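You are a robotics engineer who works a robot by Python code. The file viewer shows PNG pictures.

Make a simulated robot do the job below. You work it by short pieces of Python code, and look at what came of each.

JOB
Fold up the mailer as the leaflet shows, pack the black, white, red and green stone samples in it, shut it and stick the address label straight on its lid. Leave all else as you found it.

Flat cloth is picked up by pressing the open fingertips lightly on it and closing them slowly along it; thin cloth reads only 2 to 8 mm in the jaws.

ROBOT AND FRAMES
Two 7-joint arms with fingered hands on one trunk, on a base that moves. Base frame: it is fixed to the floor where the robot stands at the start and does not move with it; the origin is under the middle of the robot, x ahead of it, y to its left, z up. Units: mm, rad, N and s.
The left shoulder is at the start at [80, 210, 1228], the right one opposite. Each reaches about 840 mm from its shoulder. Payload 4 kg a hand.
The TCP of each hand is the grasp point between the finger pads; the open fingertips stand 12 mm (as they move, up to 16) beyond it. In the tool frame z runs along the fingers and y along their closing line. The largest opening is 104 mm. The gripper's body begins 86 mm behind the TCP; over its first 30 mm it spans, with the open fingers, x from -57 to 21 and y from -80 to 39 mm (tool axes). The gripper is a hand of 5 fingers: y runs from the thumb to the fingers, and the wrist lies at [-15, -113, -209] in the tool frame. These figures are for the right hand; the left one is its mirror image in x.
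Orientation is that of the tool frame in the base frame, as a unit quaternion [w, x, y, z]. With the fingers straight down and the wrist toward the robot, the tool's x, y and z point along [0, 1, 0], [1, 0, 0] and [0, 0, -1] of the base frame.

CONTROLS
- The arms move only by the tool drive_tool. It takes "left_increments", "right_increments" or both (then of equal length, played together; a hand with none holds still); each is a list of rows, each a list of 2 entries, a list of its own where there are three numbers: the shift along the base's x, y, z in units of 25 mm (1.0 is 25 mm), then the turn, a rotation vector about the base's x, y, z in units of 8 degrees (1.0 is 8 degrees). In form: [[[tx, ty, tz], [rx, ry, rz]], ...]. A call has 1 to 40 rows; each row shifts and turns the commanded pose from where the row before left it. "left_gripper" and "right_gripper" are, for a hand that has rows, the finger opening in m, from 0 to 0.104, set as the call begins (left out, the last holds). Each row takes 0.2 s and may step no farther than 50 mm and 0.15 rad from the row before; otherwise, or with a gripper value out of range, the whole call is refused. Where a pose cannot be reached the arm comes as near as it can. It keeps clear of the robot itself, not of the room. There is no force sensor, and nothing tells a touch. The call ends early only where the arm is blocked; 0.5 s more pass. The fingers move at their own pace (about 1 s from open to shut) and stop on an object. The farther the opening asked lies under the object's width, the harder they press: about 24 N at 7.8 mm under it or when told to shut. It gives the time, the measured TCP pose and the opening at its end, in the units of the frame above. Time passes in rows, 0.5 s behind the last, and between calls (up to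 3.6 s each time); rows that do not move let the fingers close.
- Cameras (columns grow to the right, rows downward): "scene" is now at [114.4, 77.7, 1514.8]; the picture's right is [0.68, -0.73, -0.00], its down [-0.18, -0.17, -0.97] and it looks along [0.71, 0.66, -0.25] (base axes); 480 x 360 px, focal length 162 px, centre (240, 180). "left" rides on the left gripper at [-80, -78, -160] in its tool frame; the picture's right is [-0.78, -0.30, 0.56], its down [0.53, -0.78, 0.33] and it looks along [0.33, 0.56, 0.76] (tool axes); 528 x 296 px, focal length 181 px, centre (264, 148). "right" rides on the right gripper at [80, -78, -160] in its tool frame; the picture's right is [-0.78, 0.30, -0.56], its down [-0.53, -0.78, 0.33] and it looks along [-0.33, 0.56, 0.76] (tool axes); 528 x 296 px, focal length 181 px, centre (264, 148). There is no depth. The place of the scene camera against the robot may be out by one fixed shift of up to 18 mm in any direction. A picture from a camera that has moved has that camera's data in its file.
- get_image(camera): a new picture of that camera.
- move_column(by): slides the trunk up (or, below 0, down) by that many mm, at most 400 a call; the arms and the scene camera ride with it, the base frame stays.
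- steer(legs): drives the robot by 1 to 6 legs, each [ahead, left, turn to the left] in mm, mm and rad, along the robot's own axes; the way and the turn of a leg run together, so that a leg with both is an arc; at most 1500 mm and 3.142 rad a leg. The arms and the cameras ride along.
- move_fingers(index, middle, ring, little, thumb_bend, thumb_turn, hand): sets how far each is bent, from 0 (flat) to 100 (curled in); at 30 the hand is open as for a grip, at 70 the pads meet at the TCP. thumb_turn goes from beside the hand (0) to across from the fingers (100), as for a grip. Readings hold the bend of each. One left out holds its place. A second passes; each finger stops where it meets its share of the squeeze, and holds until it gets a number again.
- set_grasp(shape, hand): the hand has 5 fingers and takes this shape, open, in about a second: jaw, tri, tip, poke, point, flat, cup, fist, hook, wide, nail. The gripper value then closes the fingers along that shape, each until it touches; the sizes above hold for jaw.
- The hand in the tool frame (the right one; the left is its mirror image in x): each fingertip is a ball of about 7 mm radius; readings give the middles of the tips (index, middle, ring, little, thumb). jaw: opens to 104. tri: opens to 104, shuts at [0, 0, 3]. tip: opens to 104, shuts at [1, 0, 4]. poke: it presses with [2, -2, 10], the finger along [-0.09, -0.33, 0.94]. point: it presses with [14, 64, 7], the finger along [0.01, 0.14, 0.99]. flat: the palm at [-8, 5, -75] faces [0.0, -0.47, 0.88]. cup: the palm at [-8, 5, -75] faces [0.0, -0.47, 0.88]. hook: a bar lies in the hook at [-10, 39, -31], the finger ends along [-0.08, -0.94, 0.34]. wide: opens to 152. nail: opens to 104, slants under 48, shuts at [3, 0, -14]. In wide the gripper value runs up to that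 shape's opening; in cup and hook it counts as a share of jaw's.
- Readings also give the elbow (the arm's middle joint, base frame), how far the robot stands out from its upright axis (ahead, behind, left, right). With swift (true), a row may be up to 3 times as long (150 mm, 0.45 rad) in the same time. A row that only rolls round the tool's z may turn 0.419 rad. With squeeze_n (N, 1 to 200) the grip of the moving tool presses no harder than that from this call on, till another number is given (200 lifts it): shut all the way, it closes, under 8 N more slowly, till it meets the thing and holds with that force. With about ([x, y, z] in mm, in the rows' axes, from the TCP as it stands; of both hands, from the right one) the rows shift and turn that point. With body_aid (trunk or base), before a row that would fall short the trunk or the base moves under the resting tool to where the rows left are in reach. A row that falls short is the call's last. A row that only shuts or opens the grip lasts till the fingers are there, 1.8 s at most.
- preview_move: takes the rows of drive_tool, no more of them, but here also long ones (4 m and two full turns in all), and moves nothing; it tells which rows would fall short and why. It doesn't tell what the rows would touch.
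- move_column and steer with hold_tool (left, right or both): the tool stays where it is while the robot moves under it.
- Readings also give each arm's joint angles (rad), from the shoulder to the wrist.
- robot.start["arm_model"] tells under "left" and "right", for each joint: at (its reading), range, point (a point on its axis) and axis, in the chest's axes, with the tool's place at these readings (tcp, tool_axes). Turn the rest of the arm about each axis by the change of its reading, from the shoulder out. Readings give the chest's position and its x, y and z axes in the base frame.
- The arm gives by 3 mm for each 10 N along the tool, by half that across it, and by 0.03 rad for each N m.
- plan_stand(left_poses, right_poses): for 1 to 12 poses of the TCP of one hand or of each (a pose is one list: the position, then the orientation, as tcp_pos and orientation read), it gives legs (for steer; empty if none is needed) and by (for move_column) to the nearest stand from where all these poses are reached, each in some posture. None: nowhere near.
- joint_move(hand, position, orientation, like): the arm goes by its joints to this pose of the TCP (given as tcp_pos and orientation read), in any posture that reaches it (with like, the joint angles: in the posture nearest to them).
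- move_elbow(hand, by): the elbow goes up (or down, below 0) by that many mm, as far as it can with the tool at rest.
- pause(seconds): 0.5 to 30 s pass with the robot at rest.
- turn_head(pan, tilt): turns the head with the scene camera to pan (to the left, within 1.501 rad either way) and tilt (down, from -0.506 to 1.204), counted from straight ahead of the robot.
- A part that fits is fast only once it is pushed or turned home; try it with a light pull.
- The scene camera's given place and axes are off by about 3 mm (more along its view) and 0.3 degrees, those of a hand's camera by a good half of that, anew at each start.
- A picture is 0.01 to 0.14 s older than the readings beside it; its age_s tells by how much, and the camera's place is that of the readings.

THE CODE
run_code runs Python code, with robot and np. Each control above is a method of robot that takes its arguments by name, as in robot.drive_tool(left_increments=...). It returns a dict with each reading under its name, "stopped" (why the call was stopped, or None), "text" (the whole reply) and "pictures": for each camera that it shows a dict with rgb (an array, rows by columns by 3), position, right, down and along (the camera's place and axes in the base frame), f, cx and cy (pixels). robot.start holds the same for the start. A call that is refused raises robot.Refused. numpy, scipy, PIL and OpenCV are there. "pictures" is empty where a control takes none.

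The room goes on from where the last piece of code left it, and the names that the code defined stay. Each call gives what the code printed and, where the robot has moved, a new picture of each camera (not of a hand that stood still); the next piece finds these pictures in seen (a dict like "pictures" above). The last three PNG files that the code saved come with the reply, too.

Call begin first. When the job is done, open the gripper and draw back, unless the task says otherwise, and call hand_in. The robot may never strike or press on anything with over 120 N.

Request:
begin()

```text
The code runs in /workdir/runs/start0.
clock: 0.0
left_tcp_pos: [327.4, 314.3, 1120.5]
left_orientation: [0.0, 0.707, 0.707, -0.001]
left_grip_width: 103.7
left_shape: jaw
left_bend: [30.0, 30.0, 30.0, 30.0, 30.0, 97.0]
left_fingertips: [[-6.0, 57.8, 3.3], [10.9, 58.9, 3.7], [27.8, 59.3, -0.4], [43.2, 56.8, -18.9], [0.2, -58.9, 1.9]]
left_joint angles: [-1.703, -1.161, 2.485, 2.316, 1.398, -1.99, 0.511]
left_elbow: [100.4, 477.8, 1094.4]
right_tcp_pos: [565.0, -24.4, 1090.5]
right_orientation: [0.0, 0.707, 0.707, -0.001]
right_grip_width: 103.4
right_shape: jaw
right_bend: [30.0, 30.0, 30.0, 30.0, 30.0, 97.0]
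right_fingertips: [[5.8, 57.3, 3.0], [-10.7, 59.7, 3.6], [-28.2, 58.8, -0.1], [-42.8, 57.4, -19.1], [0.1, -58.9, 1.7]]
right_joint angles: [-0.508, 1.007, 0.112, 1.496, -0.36, -1.868, 0.201]
right_elbow: [291.5, -91.0, 1050.8]
trunk travel left (down, up): [-603.0, 237.0]
robot x, y, heading: [-0.9, -1.0, 0.005]
stands out: [641.0, 270.0, 552.0, 296.0]
chest position: [2.9, 1.8, 1227.4]
chest axes: [[1.0, 0.0, -0.0022], [0.0, 1.0, -0.0014], [0.0022, 0.0014, 1.0]]
head pan, tilt: [0.75, 0.25]
at 0 s; pictures: scene, right, left
```

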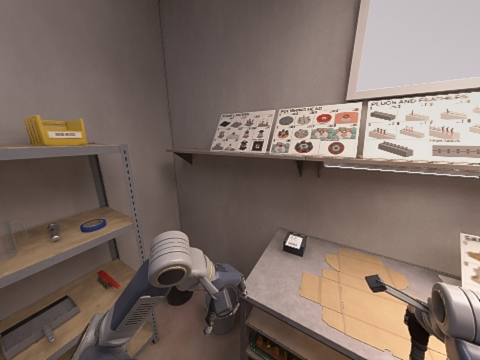

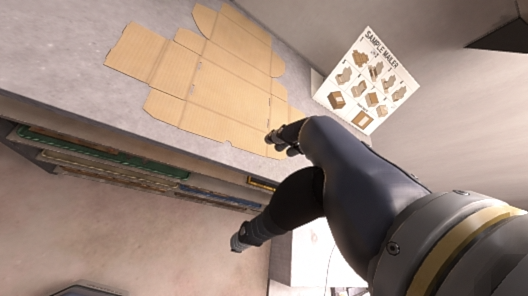

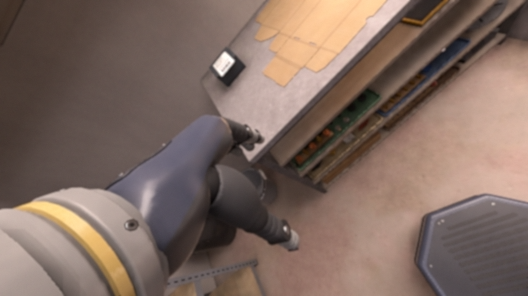

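```python
import numpy as np, json
from PIL import Image
print({k:(v if k not in('pictures','arm_model','text') else '...') for k,v in robot.start.items()})
print(robot.start['arm_model'])
def save(pic,name,s=2,box=None):
    im=Image.fromarray(np.asarray(pic['rgb']).astype(np.uint8))
    if box: im=im.crop(box)
    im=im.resize((im.width*s,im.height*s),Image.LANCZOS); im.save(name)
r=robot.turn_head(pan=0.0,tilt=0.55)
print(r['text'])
p=robot.get_image(camera='scene')
print(p.keys())
pic=p['pictures']['scene']
print({k:v for k,v in pic.items() if k!='rgb'})
save(pic,'a.png',3)
```

```text
{'stopped': None, 'text': '...', 'clock': 0.0, 'left_tcp_pos': [327.4, 314.3, 1120.5], 'left_orientation': [0.0, 0.707, 0.707, -0.001], 'left_grip_width': 103.7, 'left_shape': 'jaw', 'left_bend': [30.0, 30.0, 30.0, 30.0, 30.0, 97.0], 'left_fingertips': [[-6.0, 57.8, 3.3], [10.9, 58.9, 3.7], [27.8, 59.3, -0.4], [43.2, 56.8, -18.9], [0.2, -58.9, 1.9]], 'left_joint angles': [-1.703, -1.161, 2.485, 2.316, 1.398, -1.99, 0.511], 'left_elbow': [100.4, 477.8, 1094.4], 'right_tcp_pos': [565.0, -24.4, 1090.5], 'right_orientation': [0.0, 0.707, 0.707, -0.001], 'right_grip_width': 103.4, 'right_shape': 'jaw', 'right_bend': [30.0, 30.0, 30.0, 30.0, 30.0, 97.0], 'right_fingertips': [[5.8, 57.3, 3.0], [-10.7, 59.7, 3.6], [-28.2, 58.8, -0.1], [-42.8, 57.4, -19.1], [0.1, -58.9, 1.7]], 'right_joint angles': [-0.508, 1.007, 0.112, 1.496, -0.36, -1.868, 0.201], 'right_elbow': [291.5, -91.0, 1050.8], 'trunk travel left (down, up)': [-603.0, 237.0], 'robot x, y, heading': [-0.9, -1.0, 0.005], 'stands out': [641.0, 270.0, 552.0, 296.0], 'chest position': [2.9, 1.8, 1227.4], 'chest axes': [[1.0, 0.0, -0.0022], [0.0, 1.0, -0.0014], [0.0022, 0.0014, 1.0]], 'head pan, tilt': [0.75, 0.25], 'pictures': '...', 'arm_model':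 '...'}
{'left': {'at': [-1.70414, -1.16099, 2.48622, 2.31658, 1.39731, -1.98915, 0.51068], 'range': [[-1.8675, 1.8675], [-1.15192, 2.16421], [-2.56563, 2.56563], [0.03491, 2.56563], [-2.86234, 2.86234], [-2.00713, 2.00713], [-3.00197, 3.00197]], 'point': [[77.2, 208.2, 70.6], [77.3, 208.3, 0.6], [88.4, 290.1, -35.2], [101.2, 476.5, -133.1], [128.1, 417.1, -59.9], [207.7, 325.8, 104.3], [250.0, 325.9, 48.5]], 'axis': [[-0.0022, -0.0014, 1.0], [-0.9911, 0.1329, -0.002], [-0.1228, -0.9096, 0.3969], [0.7547, -0.3452, -0.5578], [-0.3901, 0.4475, -0.8047], [-0.3892, -0.8722, -0.2963], [-0.604, -0.0013, 0.797]], 'slides': [False, False, False, False, False, False, False], 'tcp': [321.8, 311.1, -104.7], 'tool_axes': [[-0.0004, 1.0, 0.0013], [1.0, 0.0004, 0.0027], [0.0027, 0.0013, -1.0]]}, 'right': {'at': [-0.50824, 1.00688, 0.11153, 1.4961, -0.35884, -1.86715, 0.20124], 'range': [[-1.8675, 1.8675], [-1.15192, 2.16421], [-2.56563, 2.56563], [0.03491, 2.56563], [-2.86234, 2.86234], [-2.00713, 2.00713], [-3.00197, 3.00197]], 'point': [[77.2, -211.8, 70.0], [77.3, -211.7, 0.0], [143.9, -174.6, -47.9], [288.8, -91.3, -176.5], [329.6, -81.0, -87.9], [445.9, -42.2, 75.1], [488.2, -42.1, 19.4]], 'axis': [[0.0022, 0.0014, -1.0], [0.4867, -0.8736, -0.0002], [0.7395, 0.4121, -0.5322], [0.4319, -0.897, -0.0943], [0.57, 0.1904, 0.7993], [0.159, -0.98, 0.1201], [0.6046, 0.0005, -0.7965]], 'slides': [False, False, False, False, False, False, False], 'tcp': [560.1, -27.0, -133.7], 'tool_axes': [[0.0003, 1.0, 0.0008], [1.0, -0.0003, 0.0035], [0.0035, 0.0008, -1.0]]}}
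clock: 1.5
left_tcp_pos: [327.1, 314.1, 1120.7]
left_orientation: [-0.001, 0.707, 0.707, -0.001]
left_grip_width: 103.7
left_shape: jaw
left_bend: [30.0, 30.0, 30.0, 30.0, 30.0, 97.0]
left_fingertips: [[-6.0, 57.8, 3.3], [10.9, 58.9, 3.7], [27.8, 59.3, -0.4], [43.2, 56.8, -18.9], [0.2, -58.9, 1.9]]
left_joint angles: [-1.705, -1.162, 2.487, 2.316, 1.4, -1.99, 0.513]
left_elbow: [100.4, 477.8, 1094.4]
right_tcp_pos: [564.9, -24.6, 1090.3]
right_orientation: [0.0, 0.707, 0.707, -0.002]
right_grip_width: 103.4
right_shape: jaw
right_bend: [30.0, 30.0, 30.0, 30.0, 30.0, 97.0]
right_fingertips: [[5.8, 57.3, 3.0], [-10.7, 59.7, 3.6], [-28.2, 58.8, -0.1], [-42.8, 57.4, -19.1], [0.1, -58.9, 1.7]]
right_joint angles: [-0.508, 1.007, 0.112, 1.496, -0.36, -1.868, 0.201]
right_elbow: [291.5, -91.0, 1050.8]
trunk travel left (down, up): [-603.0, 237.0]
robot x, y, heading: [-0.9, -1.0, 0.005]
stands out: [641.0, 270.0, 552.0, 296.0]
chest position: [2.9, 1.8, 1227.4]
chest axes: [[1.0, 0.0, -0.0022], [0.0, 1.0, -0.0014], [0.0022, 0.0014, 1.0]]
head pan, tilt: [-0.002, 0.55]
dict_keys(['stopped', 'text', 'taken', 'pictures'])
{'position': array([ 138.4,    1.9, 1482.3]), 'right': array([-0.0011, -1.    ,  0.0014]), 'down': array([-5.239e-01, -6.000e-04, -8.518e-01]), 'along': array([ 0.8518, -0.0017, -0.5239]), 'f': 162.2, 'cx': 240.0, 'cy': 180.0, 'age_s': 0.045}
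at 2 s; pictures: scene, a.png
```

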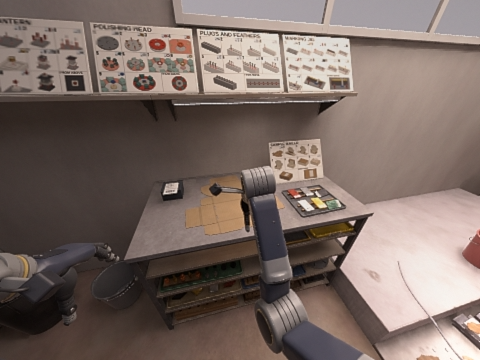

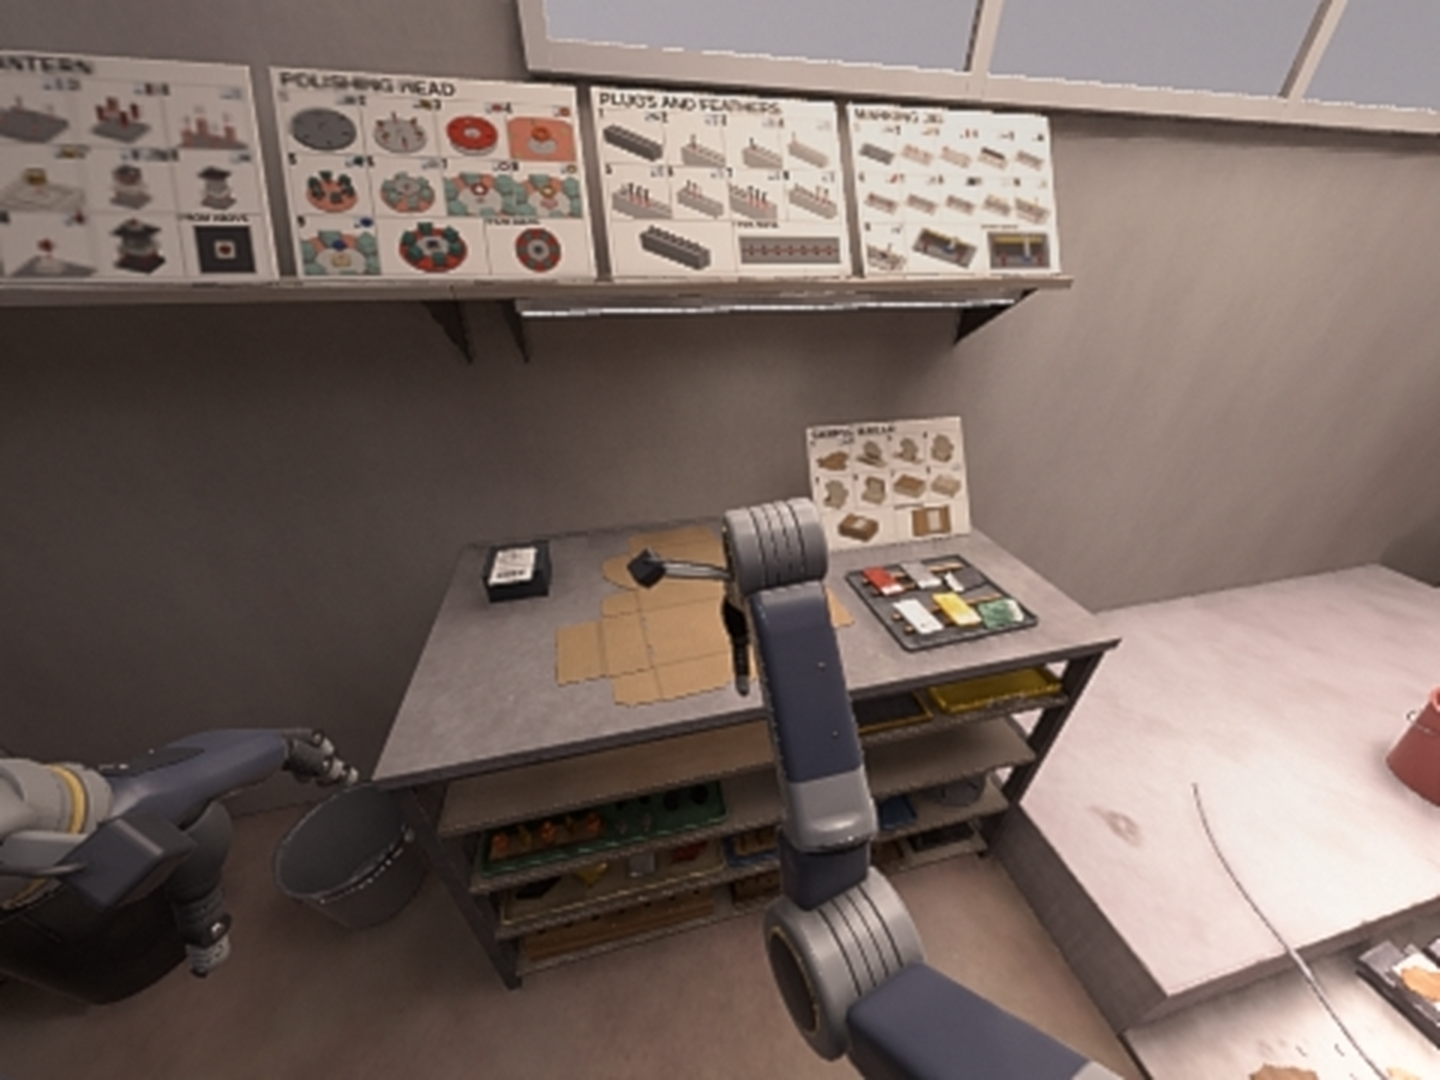

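```python
from scipy.spatial.transform import Rotation as Rot
import cv2
def ray(pic,u,v):
    d=np.array(pic['along'])+np.array(pic['right'])*(u-pic['cx'])/pic['f']+np.array(pic['down'])*(v-pic['cy'])/pic['f']
    return np.array(pic['position'],float),d/np.linalg.norm(d)
def onz(pic,u,v,z):
    o,d=ray(pic,u,v); return o+d*(z-o[2])/d[2]
def proj(pic,P):
    q=np.array(P,float)-np.array(pic['position']); a=q@np.array(pic['along'])
    return np.array([pic['cx']+pic['f']*(q@np.array(pic['right']))/a, pic['cy']+pic['f']*(q@np.array(pic['down']))/a]).T
def tri(*obs):
    A=np.zeros((3,3));b=np.zeros(3)
    for pic,u,v in obs:
        o,d=ray(pic,u,v);M=np.eye(3)-np.outer(d,d);A+=M;b+=M@o
    P=np.linalg.solve(A,b)
    return P,[np.round(proj(pic,P)-[u,v],1) for pic,u,v in obs]
np.set_printoptions(precision=3,suppress=True)
S0=robot.start['pictures']; sc1=pic
save(S0['right'],'a.png',3); save(S0['left'],'b.png',3); save(S0['scene'],'c.png',3)
```

```text
at 2 s; pictures: a.png, b.png, c.png
```

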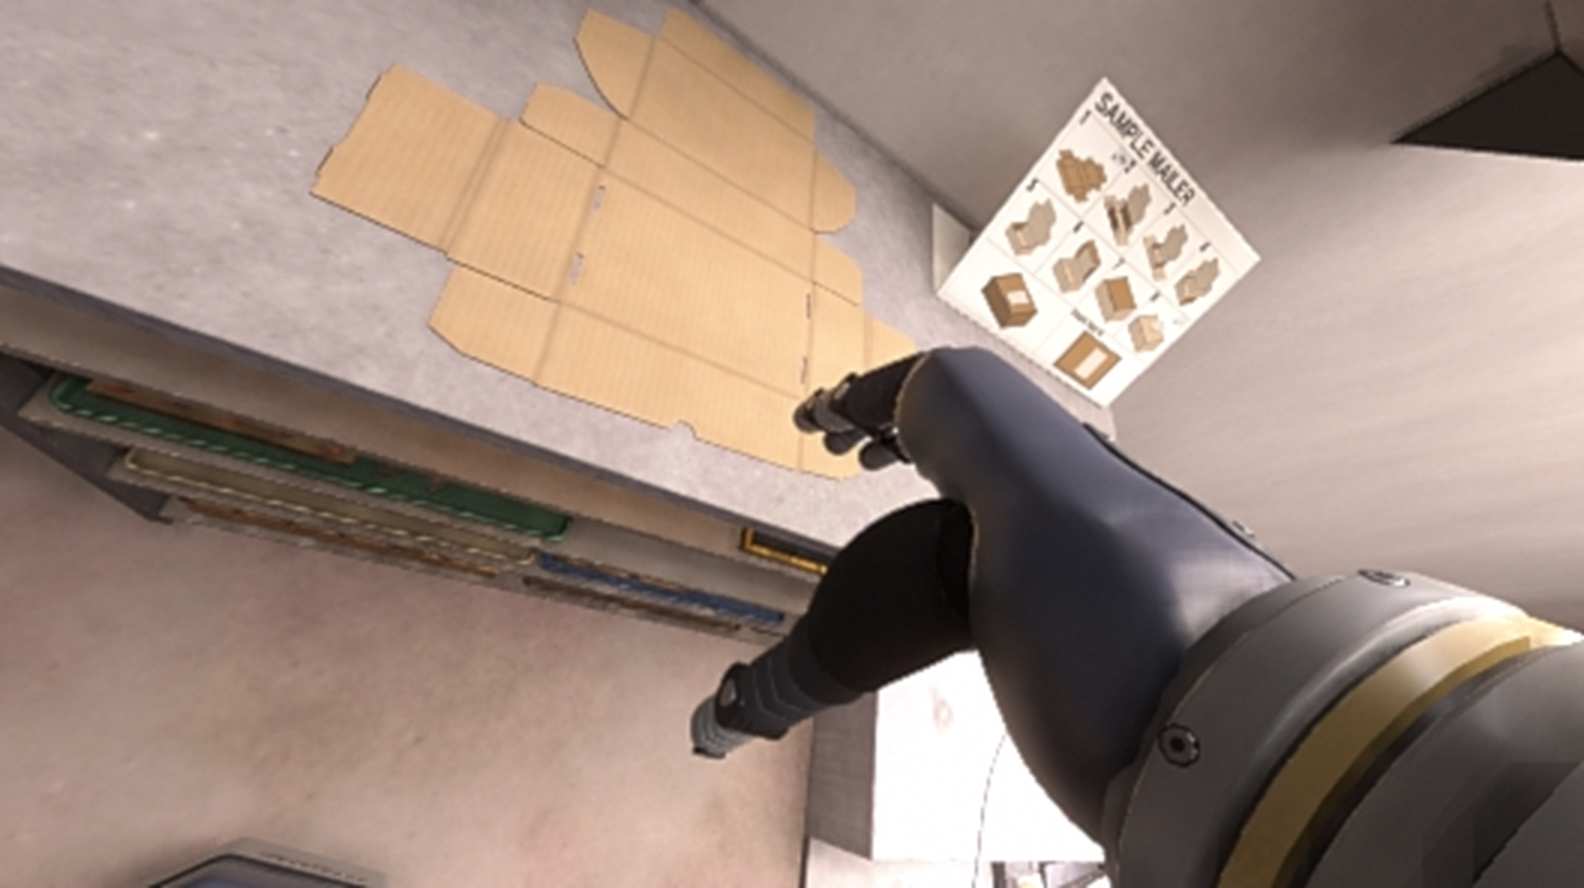

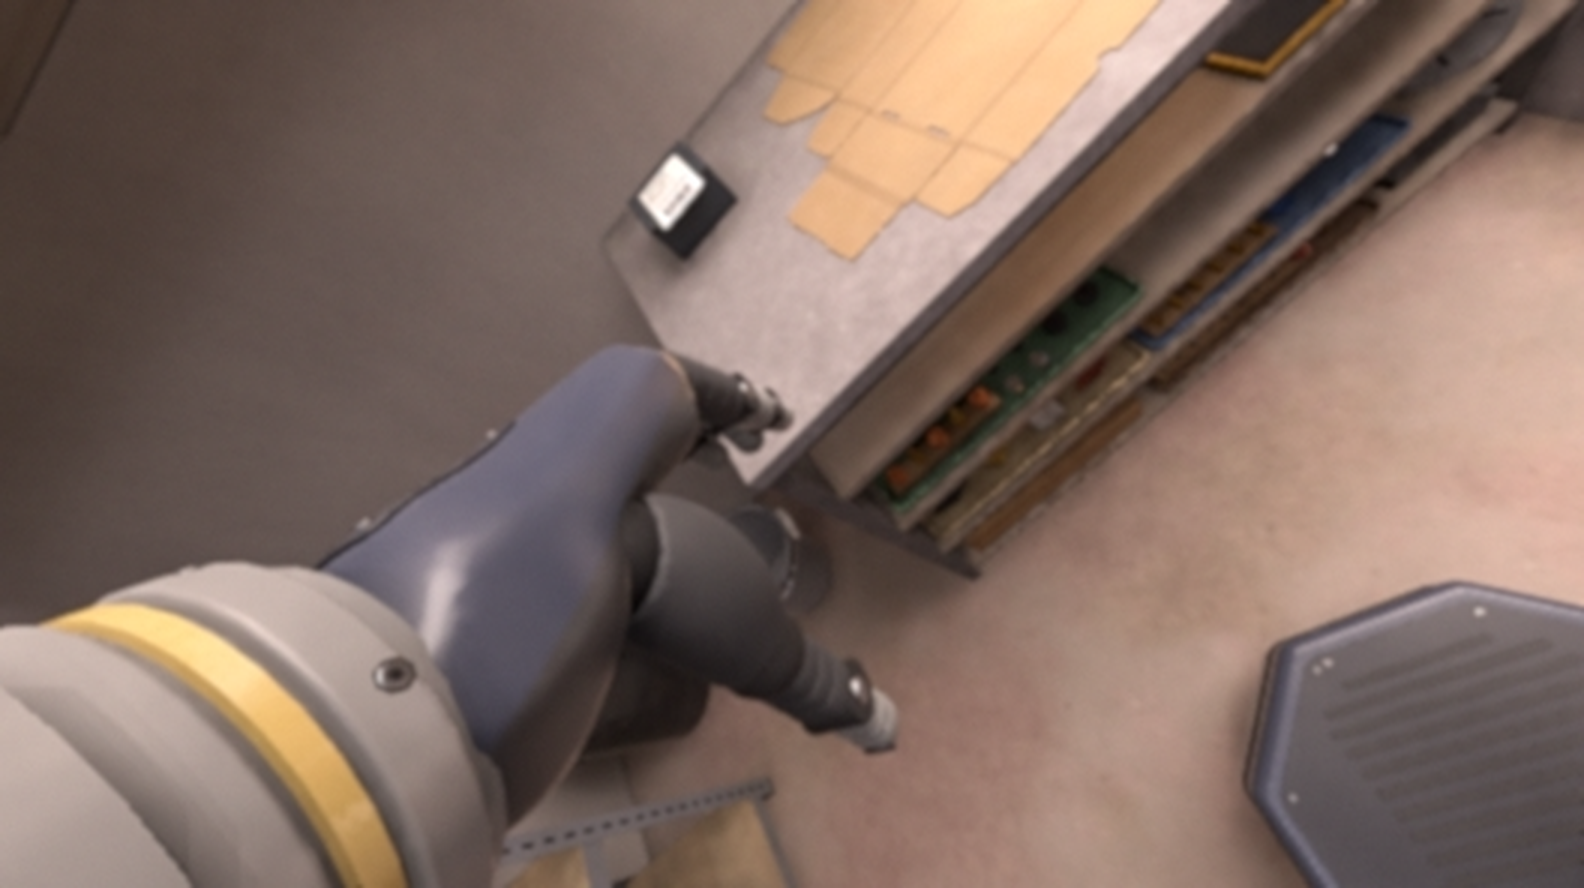

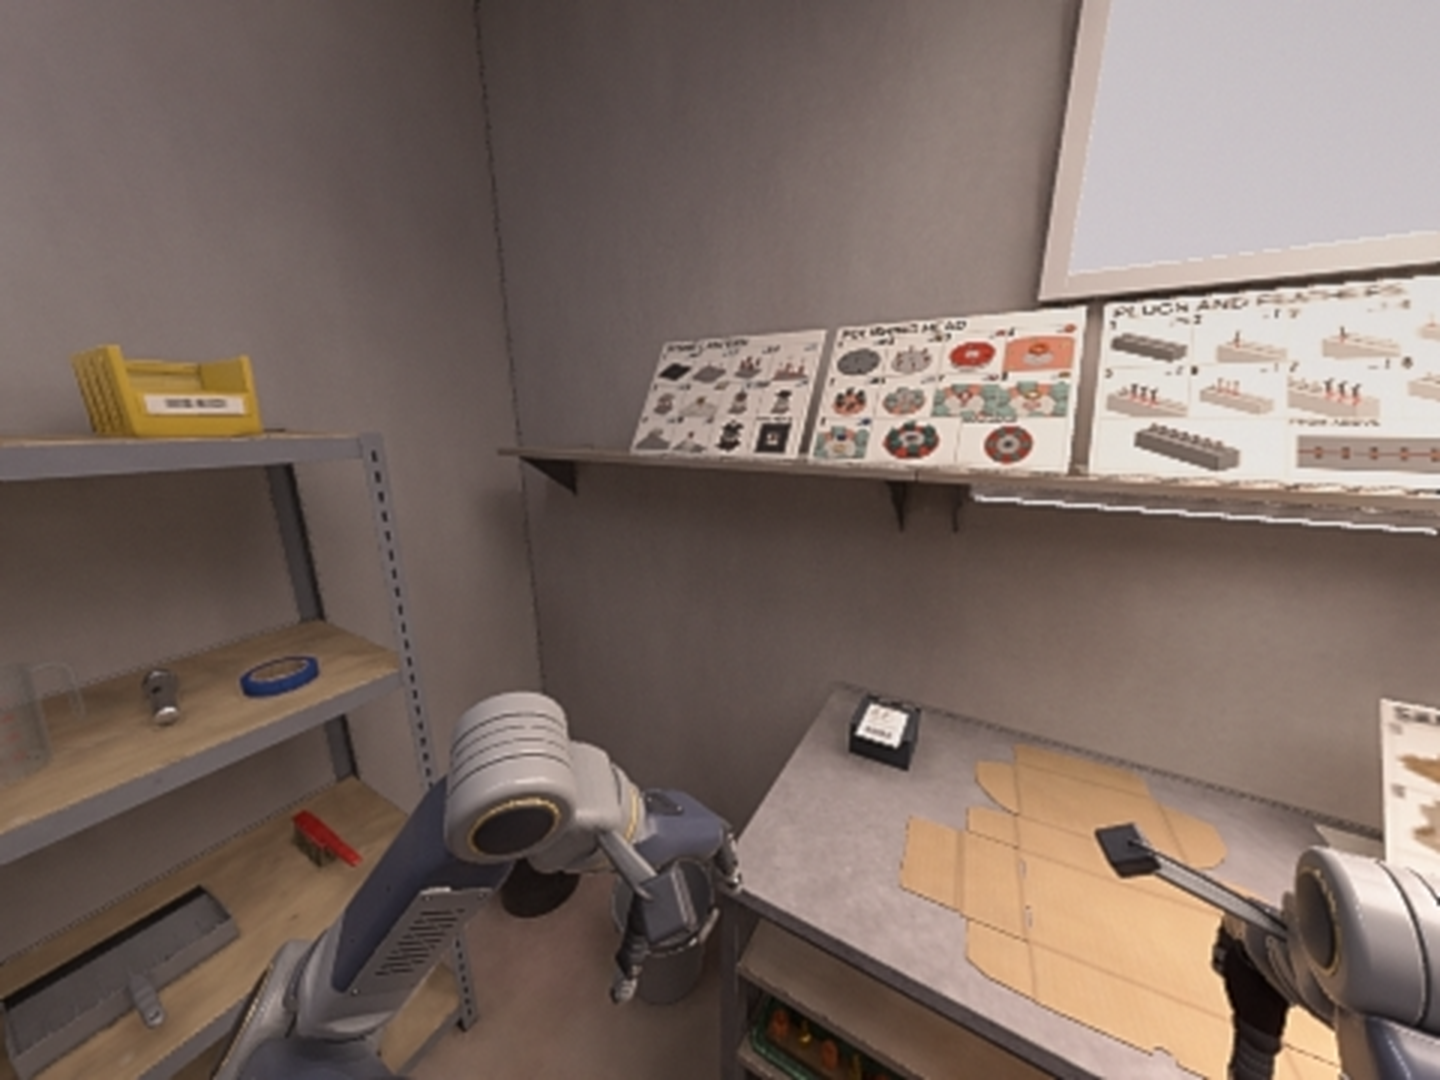

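```python
R0,L0,C0=S0['right'],S0['left'],S0['scene']
def o3(p,u,v,s=3): return (p,u/s,v/s)
print('wing front',tri(o3(R0,311,193),o3(L0,851,260),o3(C0,900,885),o3(sc1,556,685)))
print('wing back',tri(o3(R0,396,64),o3(L0,788,217),o3(C0,909,817),o3(sc1,556,628)))
print('front ear',tri(o3(R0,429,323),o3(L0,950,216),o3(C0,966,957),o3(sc1,617,705)))
print('corner',tri(o3(L0,749,486),o3(sc1,373,781)))
print('corner back',tri(o3(L0,603,241),o3(sc1,463,545),o3(C0,836,682)))
```

```text
wing front (array([719.912, 275.194, 843.758]), [array([-2.1,  3. ]), array([1.1, 2.1]), array([-0.1, -2.1]), array([ 0.9, -1.6])])
wing back (array([854.002, 313.897, 847.987]), [array([-3. ,  3.2]), array([0.7, 1.4]), array([ 0.6, -2.1]), array([ 0.6, -0.9])])
front ear (array([686.111, 170.07 , 836.711]), [array([-0.7,  3.8]), array([0.9, 2.8]), array([ 0.4, -1.9]), array([ 0.1, -2. ])])
corner (array([540.231, 480.453, 851.174]), [array([1.5, 1.1]), array([-0.1, -1.5])])
corner back (array([1075.454,  586.87 ,  891.236]), [array([-0.1,  0.2]), array([-0.3,  0.1]), array([ 0.5, -0. ])])
at 2 s; pictures: none, as the robot has not moved
```

```python
for uv in [(373,781),(1120,640),(463,545),(980,533)]:
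    print(onz(sc1,uv[0]/3,uv[1]/3,850))
print(tri(o3(R0,311,193),o3(L0,851,260)),tri(o3(R0,396,64),o3(L0,788,217)),tri(o3(R0,429,323),o3(L0,950,216)),tri(o3(R0,683,425),o3(L0,1100,55)))
def ortho(pic,z,x0,x1,y0,y1,res=1.0,ang=0,org=(0,0),grid=50):
    # top view: up=+x', right=-y'
    xs=np.arange(x1,x0,-res); ys=np.arange(y1,y0,-res)
    X,Y=np.meshgrid(xs,ys,indexing='ij')
    c,s=np.cos(ang),np.sin(ang)
    P=np.stack([org[0]+c*X-s*Y,org[1]+s*X+c*Y,np.full_like(X,z)],-1).reshape(-1,3)
    uv=proj(pic,P).reshape(X.shape+(2,)).astype(np.float32)
    behind=((P-np.array(pic['position']))@np.array(pic['along'])<=1).reshape(X.shape)
    im=cv2.remap(np.asarray(pic['rgb']).astype(np.uint8),uv[...,0]-0.5,uv[...,1]-0.5,cv2.INTER_CUBIC)
    im[behind]=0
    if grid:
        ov=im.copy()
        for x in np.arange(np.ceil(x0/grid)*grid,x1,grid):
            r=int(round((x1-x)/res)); cv2.line(ov,(0,r),(im.shape[1],r),(0,255,255),1); cv2.putText(im,str(int(x)),(2,r-2),0,0.4,(0,0,255),1);cv2.putText(ov,str(int(x)),(2,r-2),0,0.4,(0,0,255),1)
        for y in np.arange(np.ceil(y0/grid)*grid,y1,grid):
            r=int(round((y1-y)/res)); cv2.line(ov,(r,0),(r,im.shape[0]),(0,255,255),1); cv2.putText(im,str(int(y)),(r+2,12),0,0.4,(0,0,255),1);cv2.putText(ov,str(int(y)),(r+2,12),0,0.4,(0,0,255),1)
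        im=cv2.addWeighted(im,0.7,ov,0.3,0)
    return im
Image.fromarray(ortho(sc1,850,400,1500,-900,700,1.2,grid=100)).save('a.png')
Image.fromarray(ortho(R0,850,400,1500,-900,700,1.2,grid=100)).save('b.png')
```

```text
[534.508 476.816 850.   ]
[ 811.865 -744.621  850.   ]
[1142.458  625.969  850.   ]
[1201.208 -661.48   850.   ]
(array([724.889, 274.255, 849.742]), [array([0., 0.]), array([-0.,  0.])]) (array([865.782, 314.878, 848.253]), [array([0.1, 0.8]), array([-0.4, -0.2])]) (array([687.398, 169.596, 848.766]), [array([0.2, 0.7]), array([-0.5, -0.1])]) (array([730.887, -18.219, 850.804]), [array([-0.1, -0.3]), array([ 0.4, -0. ])])
at 2 s; pictures: a.png, b.png
```

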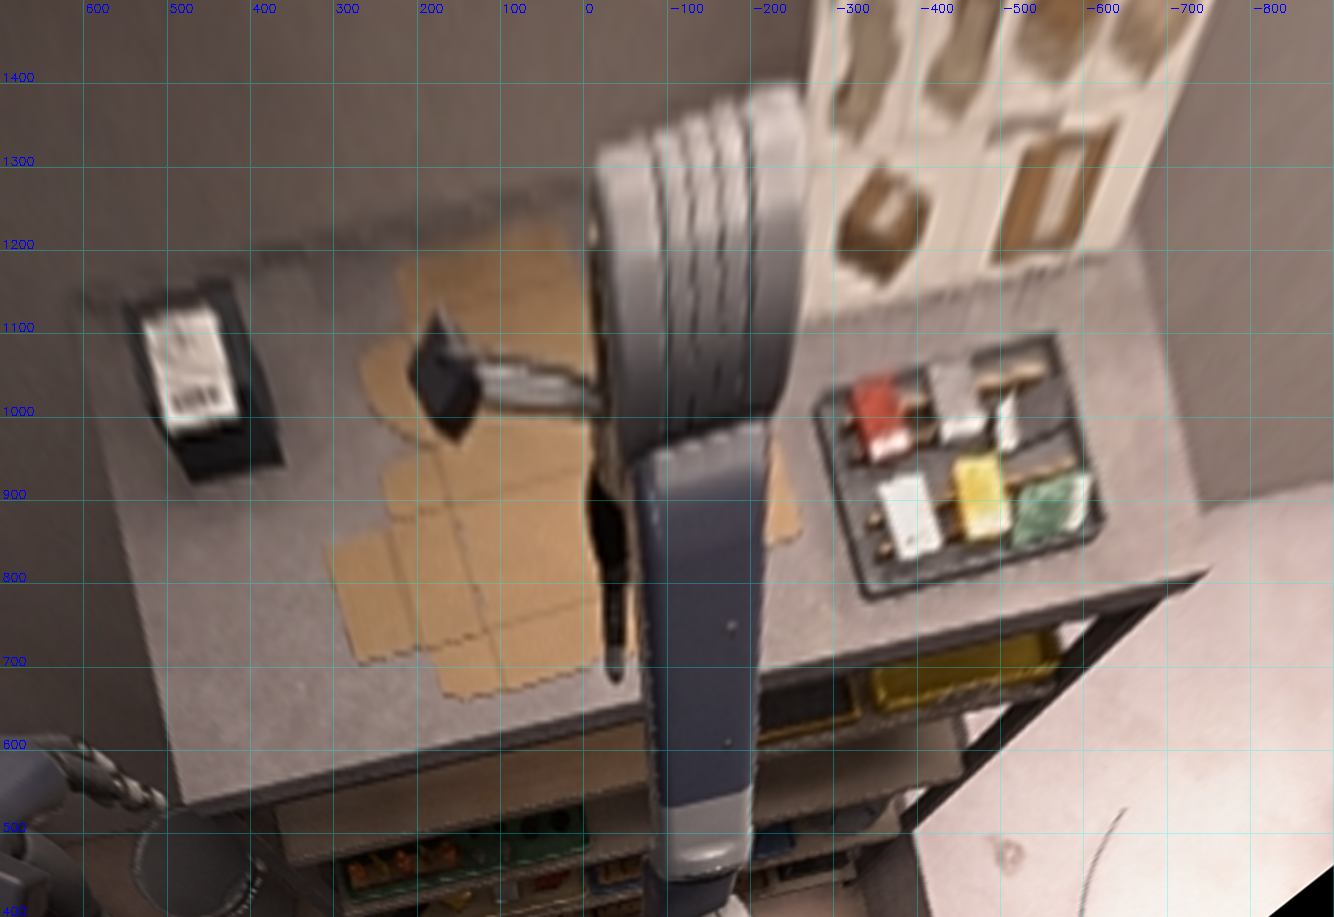

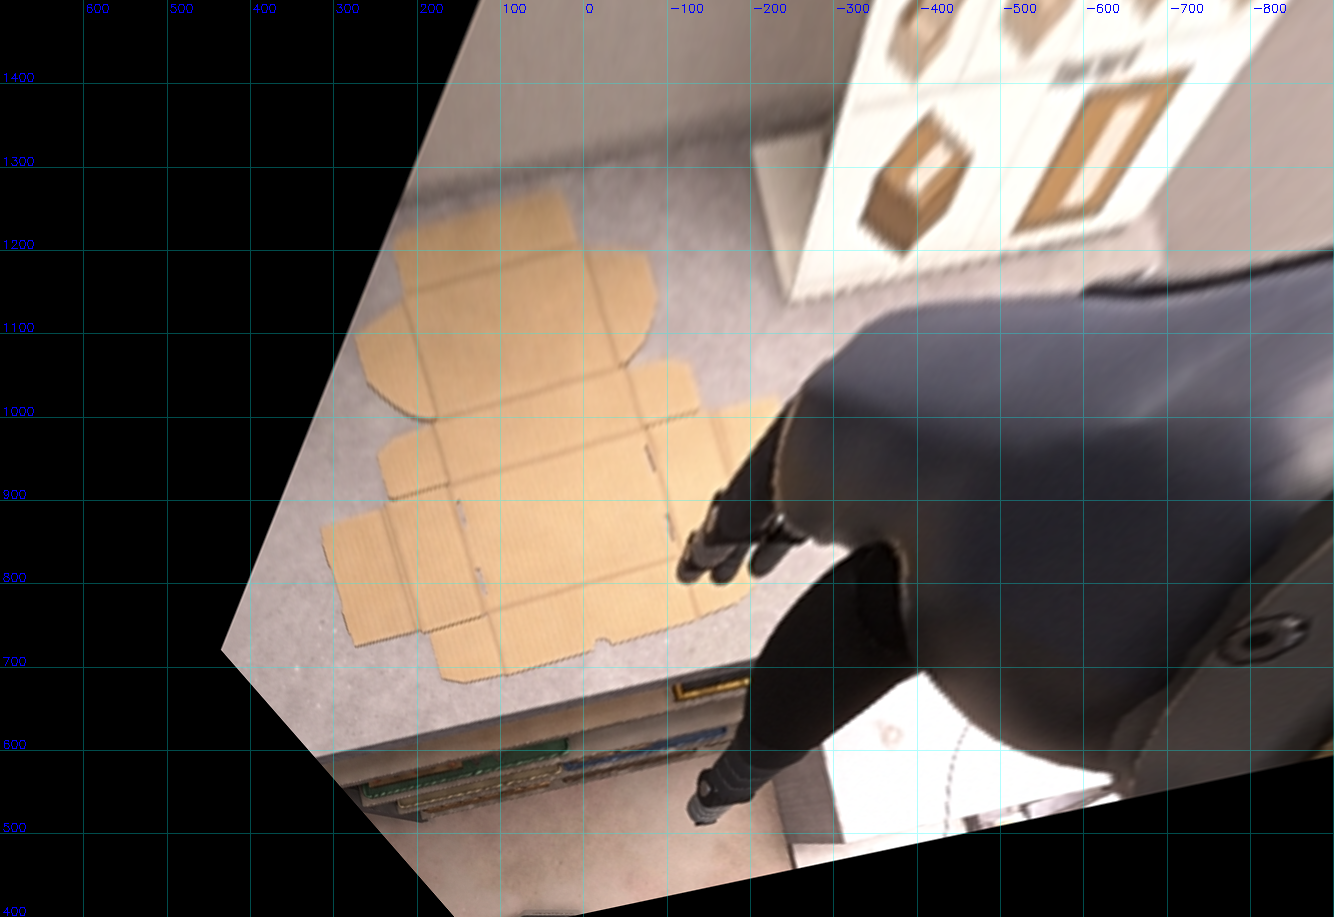

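```python
TH=0.267
c,s=np.cos(TH),np.sin(TH)
tgt=np.array([876.5,21])-620*np.array([c,s])
r=robot.steer(legs=[[0,0,TH-0.005]])
x,y,h=r['robot x, y, heading']; print(x,y,h)
d=tgt-[x,y]
r=robot.steer(legs=[[float(d@[np.cos(h),np.sin(h)]),float(d@[-np.sin(h),np.cos(h)]),0]])
print(r['text'])
r=robot.turn_head(pan=0.0,tilt=0.8)
```

```text
1.9 2.2 0.259
clock: 5.6
left_tcp_pos: [506.2, 245.7, 1120.9]
left_orientation: [-0.001, 0.607, 0.795, -0.002]
left_grip_width: 103.7
left_shape: jaw
left_bend: [30.0, 30.0, 30.0, 30.0, 30.0, 97.0]
left_fingertips: [[-6.0, 57.8, 3.3], [10.9, 58.9, 3.7], [27.8, 59.3, -0.4], [43.2, 56.8, -18.9], [0.2, -58.9, 1.9]]
left_joint angles: [-1.703, -1.162, 2.487, 2.316, 1.4, -1.99, 0.511]
left_elbow: [246.9, 345.5, 1094.7]
right_tcp_pos: [824.3, -17.6, 1091.0]
right_orientation: [0.0, 0.609, 0.793, -0.001]
right_grip_width: 103.4
right_shape: jaw
right_bend: [30.0, 30.0, 30.0, 30.0, 30.0, 97.0]
right_fingertips: [[5.8, 57.3, 3.0], [-10.7, 59.7, 3.6], [-28.2, 58.8, -0.1], [-42.8, 57.4, -19.1], [0.1, -58.9, 1.7]]
right_joint angles: [-0.508, 1.007, 0.112, 1.496, -0.36, -1.868, 0.201]
right_elbow: [579.2, -155.1, 1049.9]
trunk travel left (down, up): [-603.0, 237.0]
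robot x, y, heading: [274.9, -141.9, 0.269]
stands out: [641.0, 270.0, 552.0, 296.0]
chest position: [275.0, -140.2, 1226.9]
chest axes: [[0.9652, 0.2614, -0.0023], [-0.2614, 0.9652, -0.0012], [0.0019, 0.0018, 1.0]]
head pan, tilt: [-0.002, 0.55]
at 7 s; pictures: scene, right, left
```

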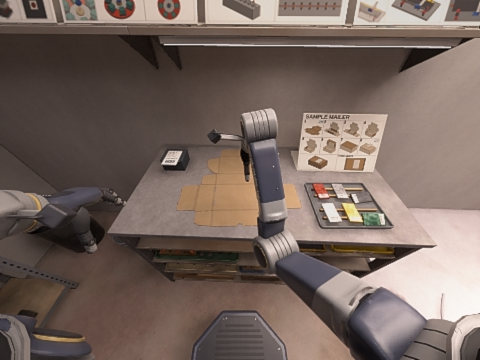

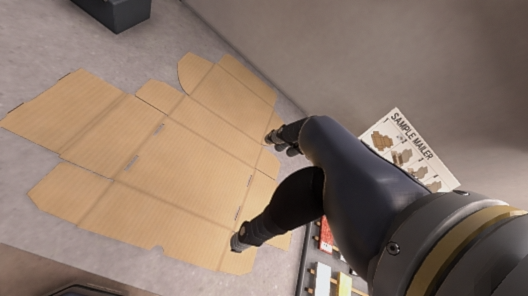

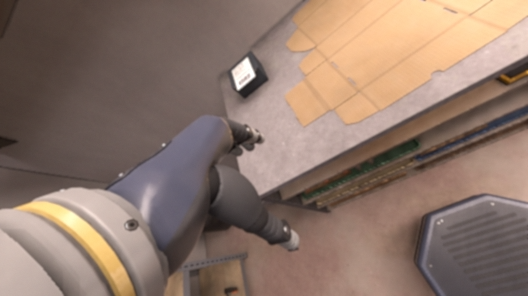

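```python
lib = r'''
import numpy as np
from scipy.spatial.transform import Rotation as Rot
from scipy.optimize import least_squares
'''
exec(lib)
ORG=np.array([876.5,21.0,0.0]); RW=Rot.from_euler('z',TH).as_matrix()
def W2B(p): return ORG+np.asarray(p,float)@RW.T
def B2W(p): return (np.asarray(p,float)-ORG)@RW
def q2R(q): return Rot.from_quat([q[1],q[2],q[3],q[0]]).as_matrix()
def R2q(R):
    q=Rot.from_matrix(R).as_quat(); return [float(q[3]),float(q[0]),float(q[1]),float(q[2])]
def Wpic(p):
    q=dict(p); q['position']=B2W(p['position'])
    for k in('right','down','along'): q[k]=np.asarray(p[k])@RW
    return q
ST={}
def upd(r):
    for k,v in r.items():
        if k not in('pictures','text'): ST[k]=v
    return r
upd(r)
def meas(h): return B2W(ST[h+'_tcp_pos']), RW.T@q2R(ST[h+'_orientation'])
AM=robot.start['arm_model']
def fk(h,q,full=False):
    m=AM[h]; R=np.eye(3); t=np.zeros(3); pts=[]
    for i in range(7):
        a=np.array(m['axis'][i]); a/=np.linalg.norm(a); p=np.array(m['point'][i])
        pts.append(R@p+t)
        Ri=Rot.from_rotvec(a*(q[i]-m['at'][i])).as_matrix()
        t=t+R@(p-Ri@p); R=R@Ri
    tcp=R@np.array(m['tcp'])+t; Rt=R@np.array(m['tool_axes']).T
    C=np.array(ST['chest axes']).T; cp=np.array(ST['chest position'])
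    out=(B2W(cp+C@tcp),RW.T@C@Rt)
    if full: return out+([B2W(cp+C@p) for p in pts],)
    return out
for h in('left','right'):
    print(fk(h,ST[h+'_joint angles'],True),meas(h))
sc=Wpic(seen['scene'])
for nm,a,b in[('TL',(1103,77),(807,428)),('TR',(1260,258),(961,417)),('BR',(1106,405),(971,532))]:
    P,e=tri(o3(R0,*a),o3(sc1,*b)); print(nm,B2W(P),e)
print(B2W(onz(R0,937/3,296/3,850)),B2W(onz(R0,1106/3,405/3,850)))
print(B2W(ST['chest position']))
print(robot.preview_move(right_increments=[[[0,-10,0],[0,0,0]]])['text'])
```

```text
(array([-300.766,  313.268, 1121.195]), array([[ 0.002,  1.   , -0.001],
       [ 1.   , -0.002, -0.002],
       [-0.002, -0.001, -1.   ]]), [array([-545.014,  211.577, 1297.039]), array([-545.07 ,  211.582, 1227.038]), array([-533.785,  293.335, 1191.183]), array([-520.584,  479.658, 1093.173]), array([-493.719,  420.253, 1166.387]), array([-414.089,  328.894, 1330.548]), array([-371.985,  328.716, 1274.6  ])]) (array([-297.965,  314.561, 1120.8  ]), array([[ 0.   ,  1.   , -0.004],
       [ 1.   , -0.   , -0.001],
       [-0.001, -0.004, -1.   ]]))
(array([ -63.143,  -25.499, 1091.927]), array([[ 0.004,  1.   ,  0.   ],
       [ 1.   , -0.004, -0.001],
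       [-0.001,  0.001, -1.   ]]), [array([-545.992, -208.432, 1297.027]), array([-546.049, -208.427, 1227.026]), array([-479.455, -171.56 , 1178.937]), array([-334.616,  -88.789, 1049.922]), array([-293.572,  -78.515, 1138.415]), array([-176.768,  -39.879, 1301.098]), array([-134.636,  -40.041, 1245.271])]) (array([ -60.552,  -23.144, 1091.   ]), array([[ 0.006,  1.   , -0.   ],
       [ 1.   , -0.006, -0.003],
       [-0.003, -0.   , -1.   ]]))
TL [ 282.057 -302.454 1118.949] [array([-0.4,  1.9]), array([-0.5, -0.6])]
TR [ 280.372 -718.421 1113.986] [array([-1. ,  1.8]), array([-0.5, -0.9])]
BR [ 145.531 -722.069  859.66 ] [array([-1.3,  1.4]), array([-0.2, -1.2])]
[ 181.172 -329.93   850.   ] [ 173.723 -760.162  850.   ]
[-622.858    3.457 1226.9  ]
every row is in reach
right fingertips at the last pose, as now bent (base frame): [[879.0, -249.0, 1089.0], [884.0, -265.0, 1088.0], [889.0, -281.0, 1092.0], [891.0, -296.0, 1111.0], [767.0, -285.0, 1090.0]]
at 7 s; pictures: scene
```

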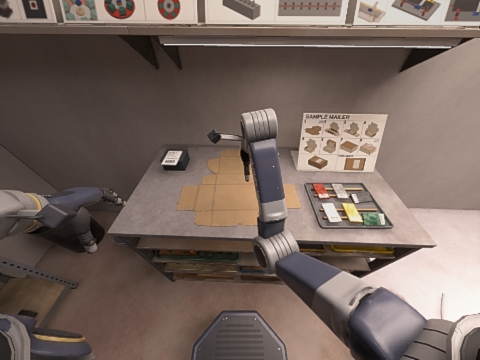

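```python
CMD={h:meas(h) for h in('left','right')}
def sync(h=None):
    for k in([h] if h else('left','right')): CMD[k]=meas(k)
def rows_between(p0,R0_,p1,R1,n):
    dp=RW@(p1-p0)/n/25; rv=RW@Rot.from_matrix(R1@R0_.T).as_rotvec()/n/np.radians(8)
    return [[dp.tolist(),rv.tolist()] for _ in range(n)]
def nsteps(p0,R0_,p1,R1,step,astep):
    return max(1,int(np.ceil(max(np.linalg.norm(p1-p0)/step,Rot.from_matrix(R1@R0_.T).magnitude()/astep)-1e-9)))
def brief(r,hs=('left','right')):
    s='t=%.1f stopped=%s'%(ST['clock'],r.get('stopped'))
    for h in hs:
        p,R=meas(h); e=p-CMD[h][0]; ea=RW.T@np.zeros(3)+Rot.from_matrix(R@CMD[h][1].T).as_rotvec()
        s+='\n %s p=%s err=%s aerr=%s w=%.1f q=%s'%(h,np.round(p,1),np.round(e,1),np.round(np.degrees(ea),1),ST[h+'_grip_width'],np.round(ST[h+'_joint angles'],2))
    print(s)
def plan(wps,step=30,astep=0.12):
    # wps: dict hand -> list of (p,R) (same length); None keeps
    hs=list(wps); cur={h:CMD[h] for h in hs}; rows={h:[] for h in hs}; poses={h:[] for h in hs}
    for i in range(len(wps[hs[0]])):
        tg={}
        for h in hs:
            p,R=wps[h][i]; tg[h]=(cur[h][0] if p is None else np.array(p,float), cur[h][1] if R is None else R)
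        n=max(nsteps(*cur[h],*tg[h],step,astep) for h in hs)
        for h in hs:
            rows[h]+=rows_between(*cur[h],*tg[h],n)
            rv=Rot.from_matrix(tg[h][1]@cur[h][1].T).as_rotvec()
            poses[h]+=[(cur[h][0]+(tg[h][0]-cur[h][0])*(k+1)/n,Rot.from_rotvec(rv*(k+1)/n).as_matrix()@cur[h][1]) for k in range(n)]
            cur[h]=tg[h]
    return rows,poses
def run(wps,step=30,astep=0.12,grip=None,quiet=False,**kw):
    rows,poses=plan(wps,step,astep); hs=list(wps); N=len(rows[hs[0]])
    for a in range(0,N,40):
        args={h+'_increments':rows[h][a:a+40] for h in hs}
        if grip and a==0:
            for h,g in grip.items(): args[h+'_gripper']=g/1000
        r=upd(robot.drive_tool(**args,**kw))
        for h in hs: CMD[h]=poses[h][min(a+40,N)-1]
        if r['stopped']:
            print('STOPPED',r['stopped']); brief(r,hs)
            for h in hs: sync(h)
            return r
    if not quiet: brief(r,hs)
    return r
def go(h,p=None,R=None,g=None,**kw): return run({h:[(p,R)]},grip=None if g is None else {h:g},**kw)
def prev(wps,step=30,astep=0.12):
    rows,poses=plan(wps,1e3,0.6)
    r=robot.preview_move(**{h+'_increments':rows[h] for h in wps}); print(r['text'].split('fingertips')[0]); return r
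CAM={'right':(np.array([80,-78,-160.]),np.array([[-0.78,0.30,-0.56],[-0.53,-0.78,0.33],[-0.33,0.56,0.76]])),
     'left':(np.array([-80,-78,-160.]),np.array([[-0.78,-0.30,0.56],[0.53,-0.78,0.33],[0.33,0.56,0.76]]))}
def unit(v): v=np.array(v,float); return v/np.linalg.norm(v)
def frame(a,b):
    a=unit(a); b=unit(b-a*(a@b)); return np.stack([a,b,np.cross(a,b)],1)
def aim(h,target,dirn,dist,uv=(140,130),down=(0,0,-1),roll=0):
    c,A=CAM[h]; dt=unit(A[2]+A[0]*(uv[0]-264)/181+A[1]*(uv[1]-148)/181)
    R=frame(np.array(dirn,float),np.array(down,float))@frame(dt,A[1]).T
    R=Rot.from_rotvec(unit(dirn)*roll).as_matrix()@R
    return np.array(target)-unit(dirn)*dist-R@c,R
def snap(cam): return Wpic(robot.get_image(camera=cam)['pictures'][cam])
RD=np.array([[0,1,0],[1,0,0],[0,0,-1.]]).T
for roll in(-0.6,0,0.6):
  for uv in[(140,130),(264,70),(400,70)]:
    p,R=aim('right',[237,-535,985],[0.85,0,-0.5],300,uv,roll=roll); print(roll,uv,p,R[:,2],R[:,1]); prev({'right':[(p,R)]})
```

```text
-0.6 (140, 130) [ 123.504 -649.798 1075.008] [ 0.606 -0.213 -0.766] [ 0.779 -0.033  0.626]
right hand would fall short: row 2 (row 2: joint 4 at its end (1 is at the shoulder); short by 19.0 mm and 0.017 rad; no clear posture reaches the last pose from here; it does with the base 100.0 mm ahead and 0.0 to the left; with body_aid the robot looks for a place from which the rows are in reach)
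right 
-0.6 (264, 70) [  71.228 -593.654  975.767] [ 0.073  0.113 -0.991] [0.996 0.035 0.077]
right hand would fall short: row 1 (row 1: joint 4 at its end (1 is at the shoulder); short by 66.0 mm and 0.017 rad; no clear posture reaches the last pose from here; it does with the base 71.0 mm ahead and -71.0 to the left; with body_aid the robot looks for a place from which the rows are in reach)
right 
-0.6 (400, 70) [  22.463 -483.948  953.973] [-0.3    0.518 -0.801] [ 0.92   0.379 -0.099]
right hand would fall short: row 2 (row 2: joint 4 at its end (1 is at the shoulder); short by 92.0 mm and 0.14 rad; no clear posture reaches the last pose from here; it does with the base 141.0 mm ahead and -141.0 to the left; with body_aid the robot looks for a place from which the rows are in reach)
right 
0 (140, 130) [  88.864 -641.06  1016.121] [ 0.577  0.023 -0.817] [ 0.687 -0.555  0.469]
every row is in reach
right 
0 (264, 70) [  62.584 -531.457  961.073] [ 0.177  0.555 -0.813] [ 0.956 -0.294  0.008]
right hand would fall short: row 2 (row 2: joint 4 at its end (1 is at the shoulder); short by 35.0 mm and 0.035 rad; no clear posture reaches the last pose from here; it does with the base 71.0 mm ahead and -71.0 to the left; it does with the tool turned by [-0.017, -0.419, -0.314] rad about the base axes; with body_aid the robot looks for a place from which the rows are in reach)
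right 
0 (400, 70) [  49.08  -416.346  999.221] [-0.077  0.903 -0.423] [0.995 0.098 0.028]
right hand would fall short: row 2 (row 2: joint 4 at its end (1 is at the shoulder); short by 61.0 mm and 0.175 rad; no clear posture reaches the last pose from here; it does with the base 71.0 mm ahead and -71.0 to the left and the trunk moved by -150.0; it does with the tool turned by [-0.279, -0.279, -0.349] rad about the base axes; with body_aid the robot looks for a place from which the rows are in reach)
right 
0.6 (140, 130) [  62.777 -595.272  971.773] [ 0.62   0.252 -0.743] [ 0.461 -0.883  0.086]
every row is in reach
right 
0.6 (264, 70) [  73.256 -470.498  979.215] [ 0.39   0.803 -0.451] [ 0.828 -0.52  -0.209]
every row is in reach
right 
0.6 (400, 70) [  90.401 -390.193 1069.467] [0.217 0.973 0.078] [ 0.976 -0.218 -0.004]
right hand would fall short: row 3 (row 3: joint 4 at its end (1 is at the shoulder); short by 31.0 mm and 0.122 rad; the last pose is in reach with the trunk moved by -200.0 mm; with body_aid the robot looks for a place from which the rows are in reach)
right
at 7 s; pictures: scene
```

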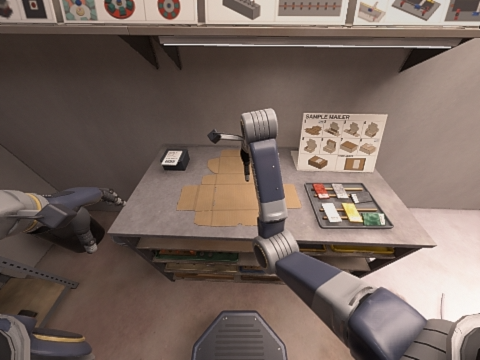

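```python
p,R=aim('right',[237,-535,985],[0.85,0,-0.5],300,(140,130))
run({'right':[([-40,-400,1100],None),(p,R)]})
pr=snap('right'); save(pr,'a.png',3)
sc=snap('scene'); save(sc,'b.png',3)
```

```text
t=11.8 stopped=None
 right p=[  90.2 -643.  1015.6] err=[ 1.3 -1.9 -0.5] aerr=[ 0.2 -0.1  0.1] w=103.3 q=[ 0.64  1.29  0.68  0.3   0.27 -0.58 -0.65]
at 12 s; pictures: scene, right, a.png, b.png
```

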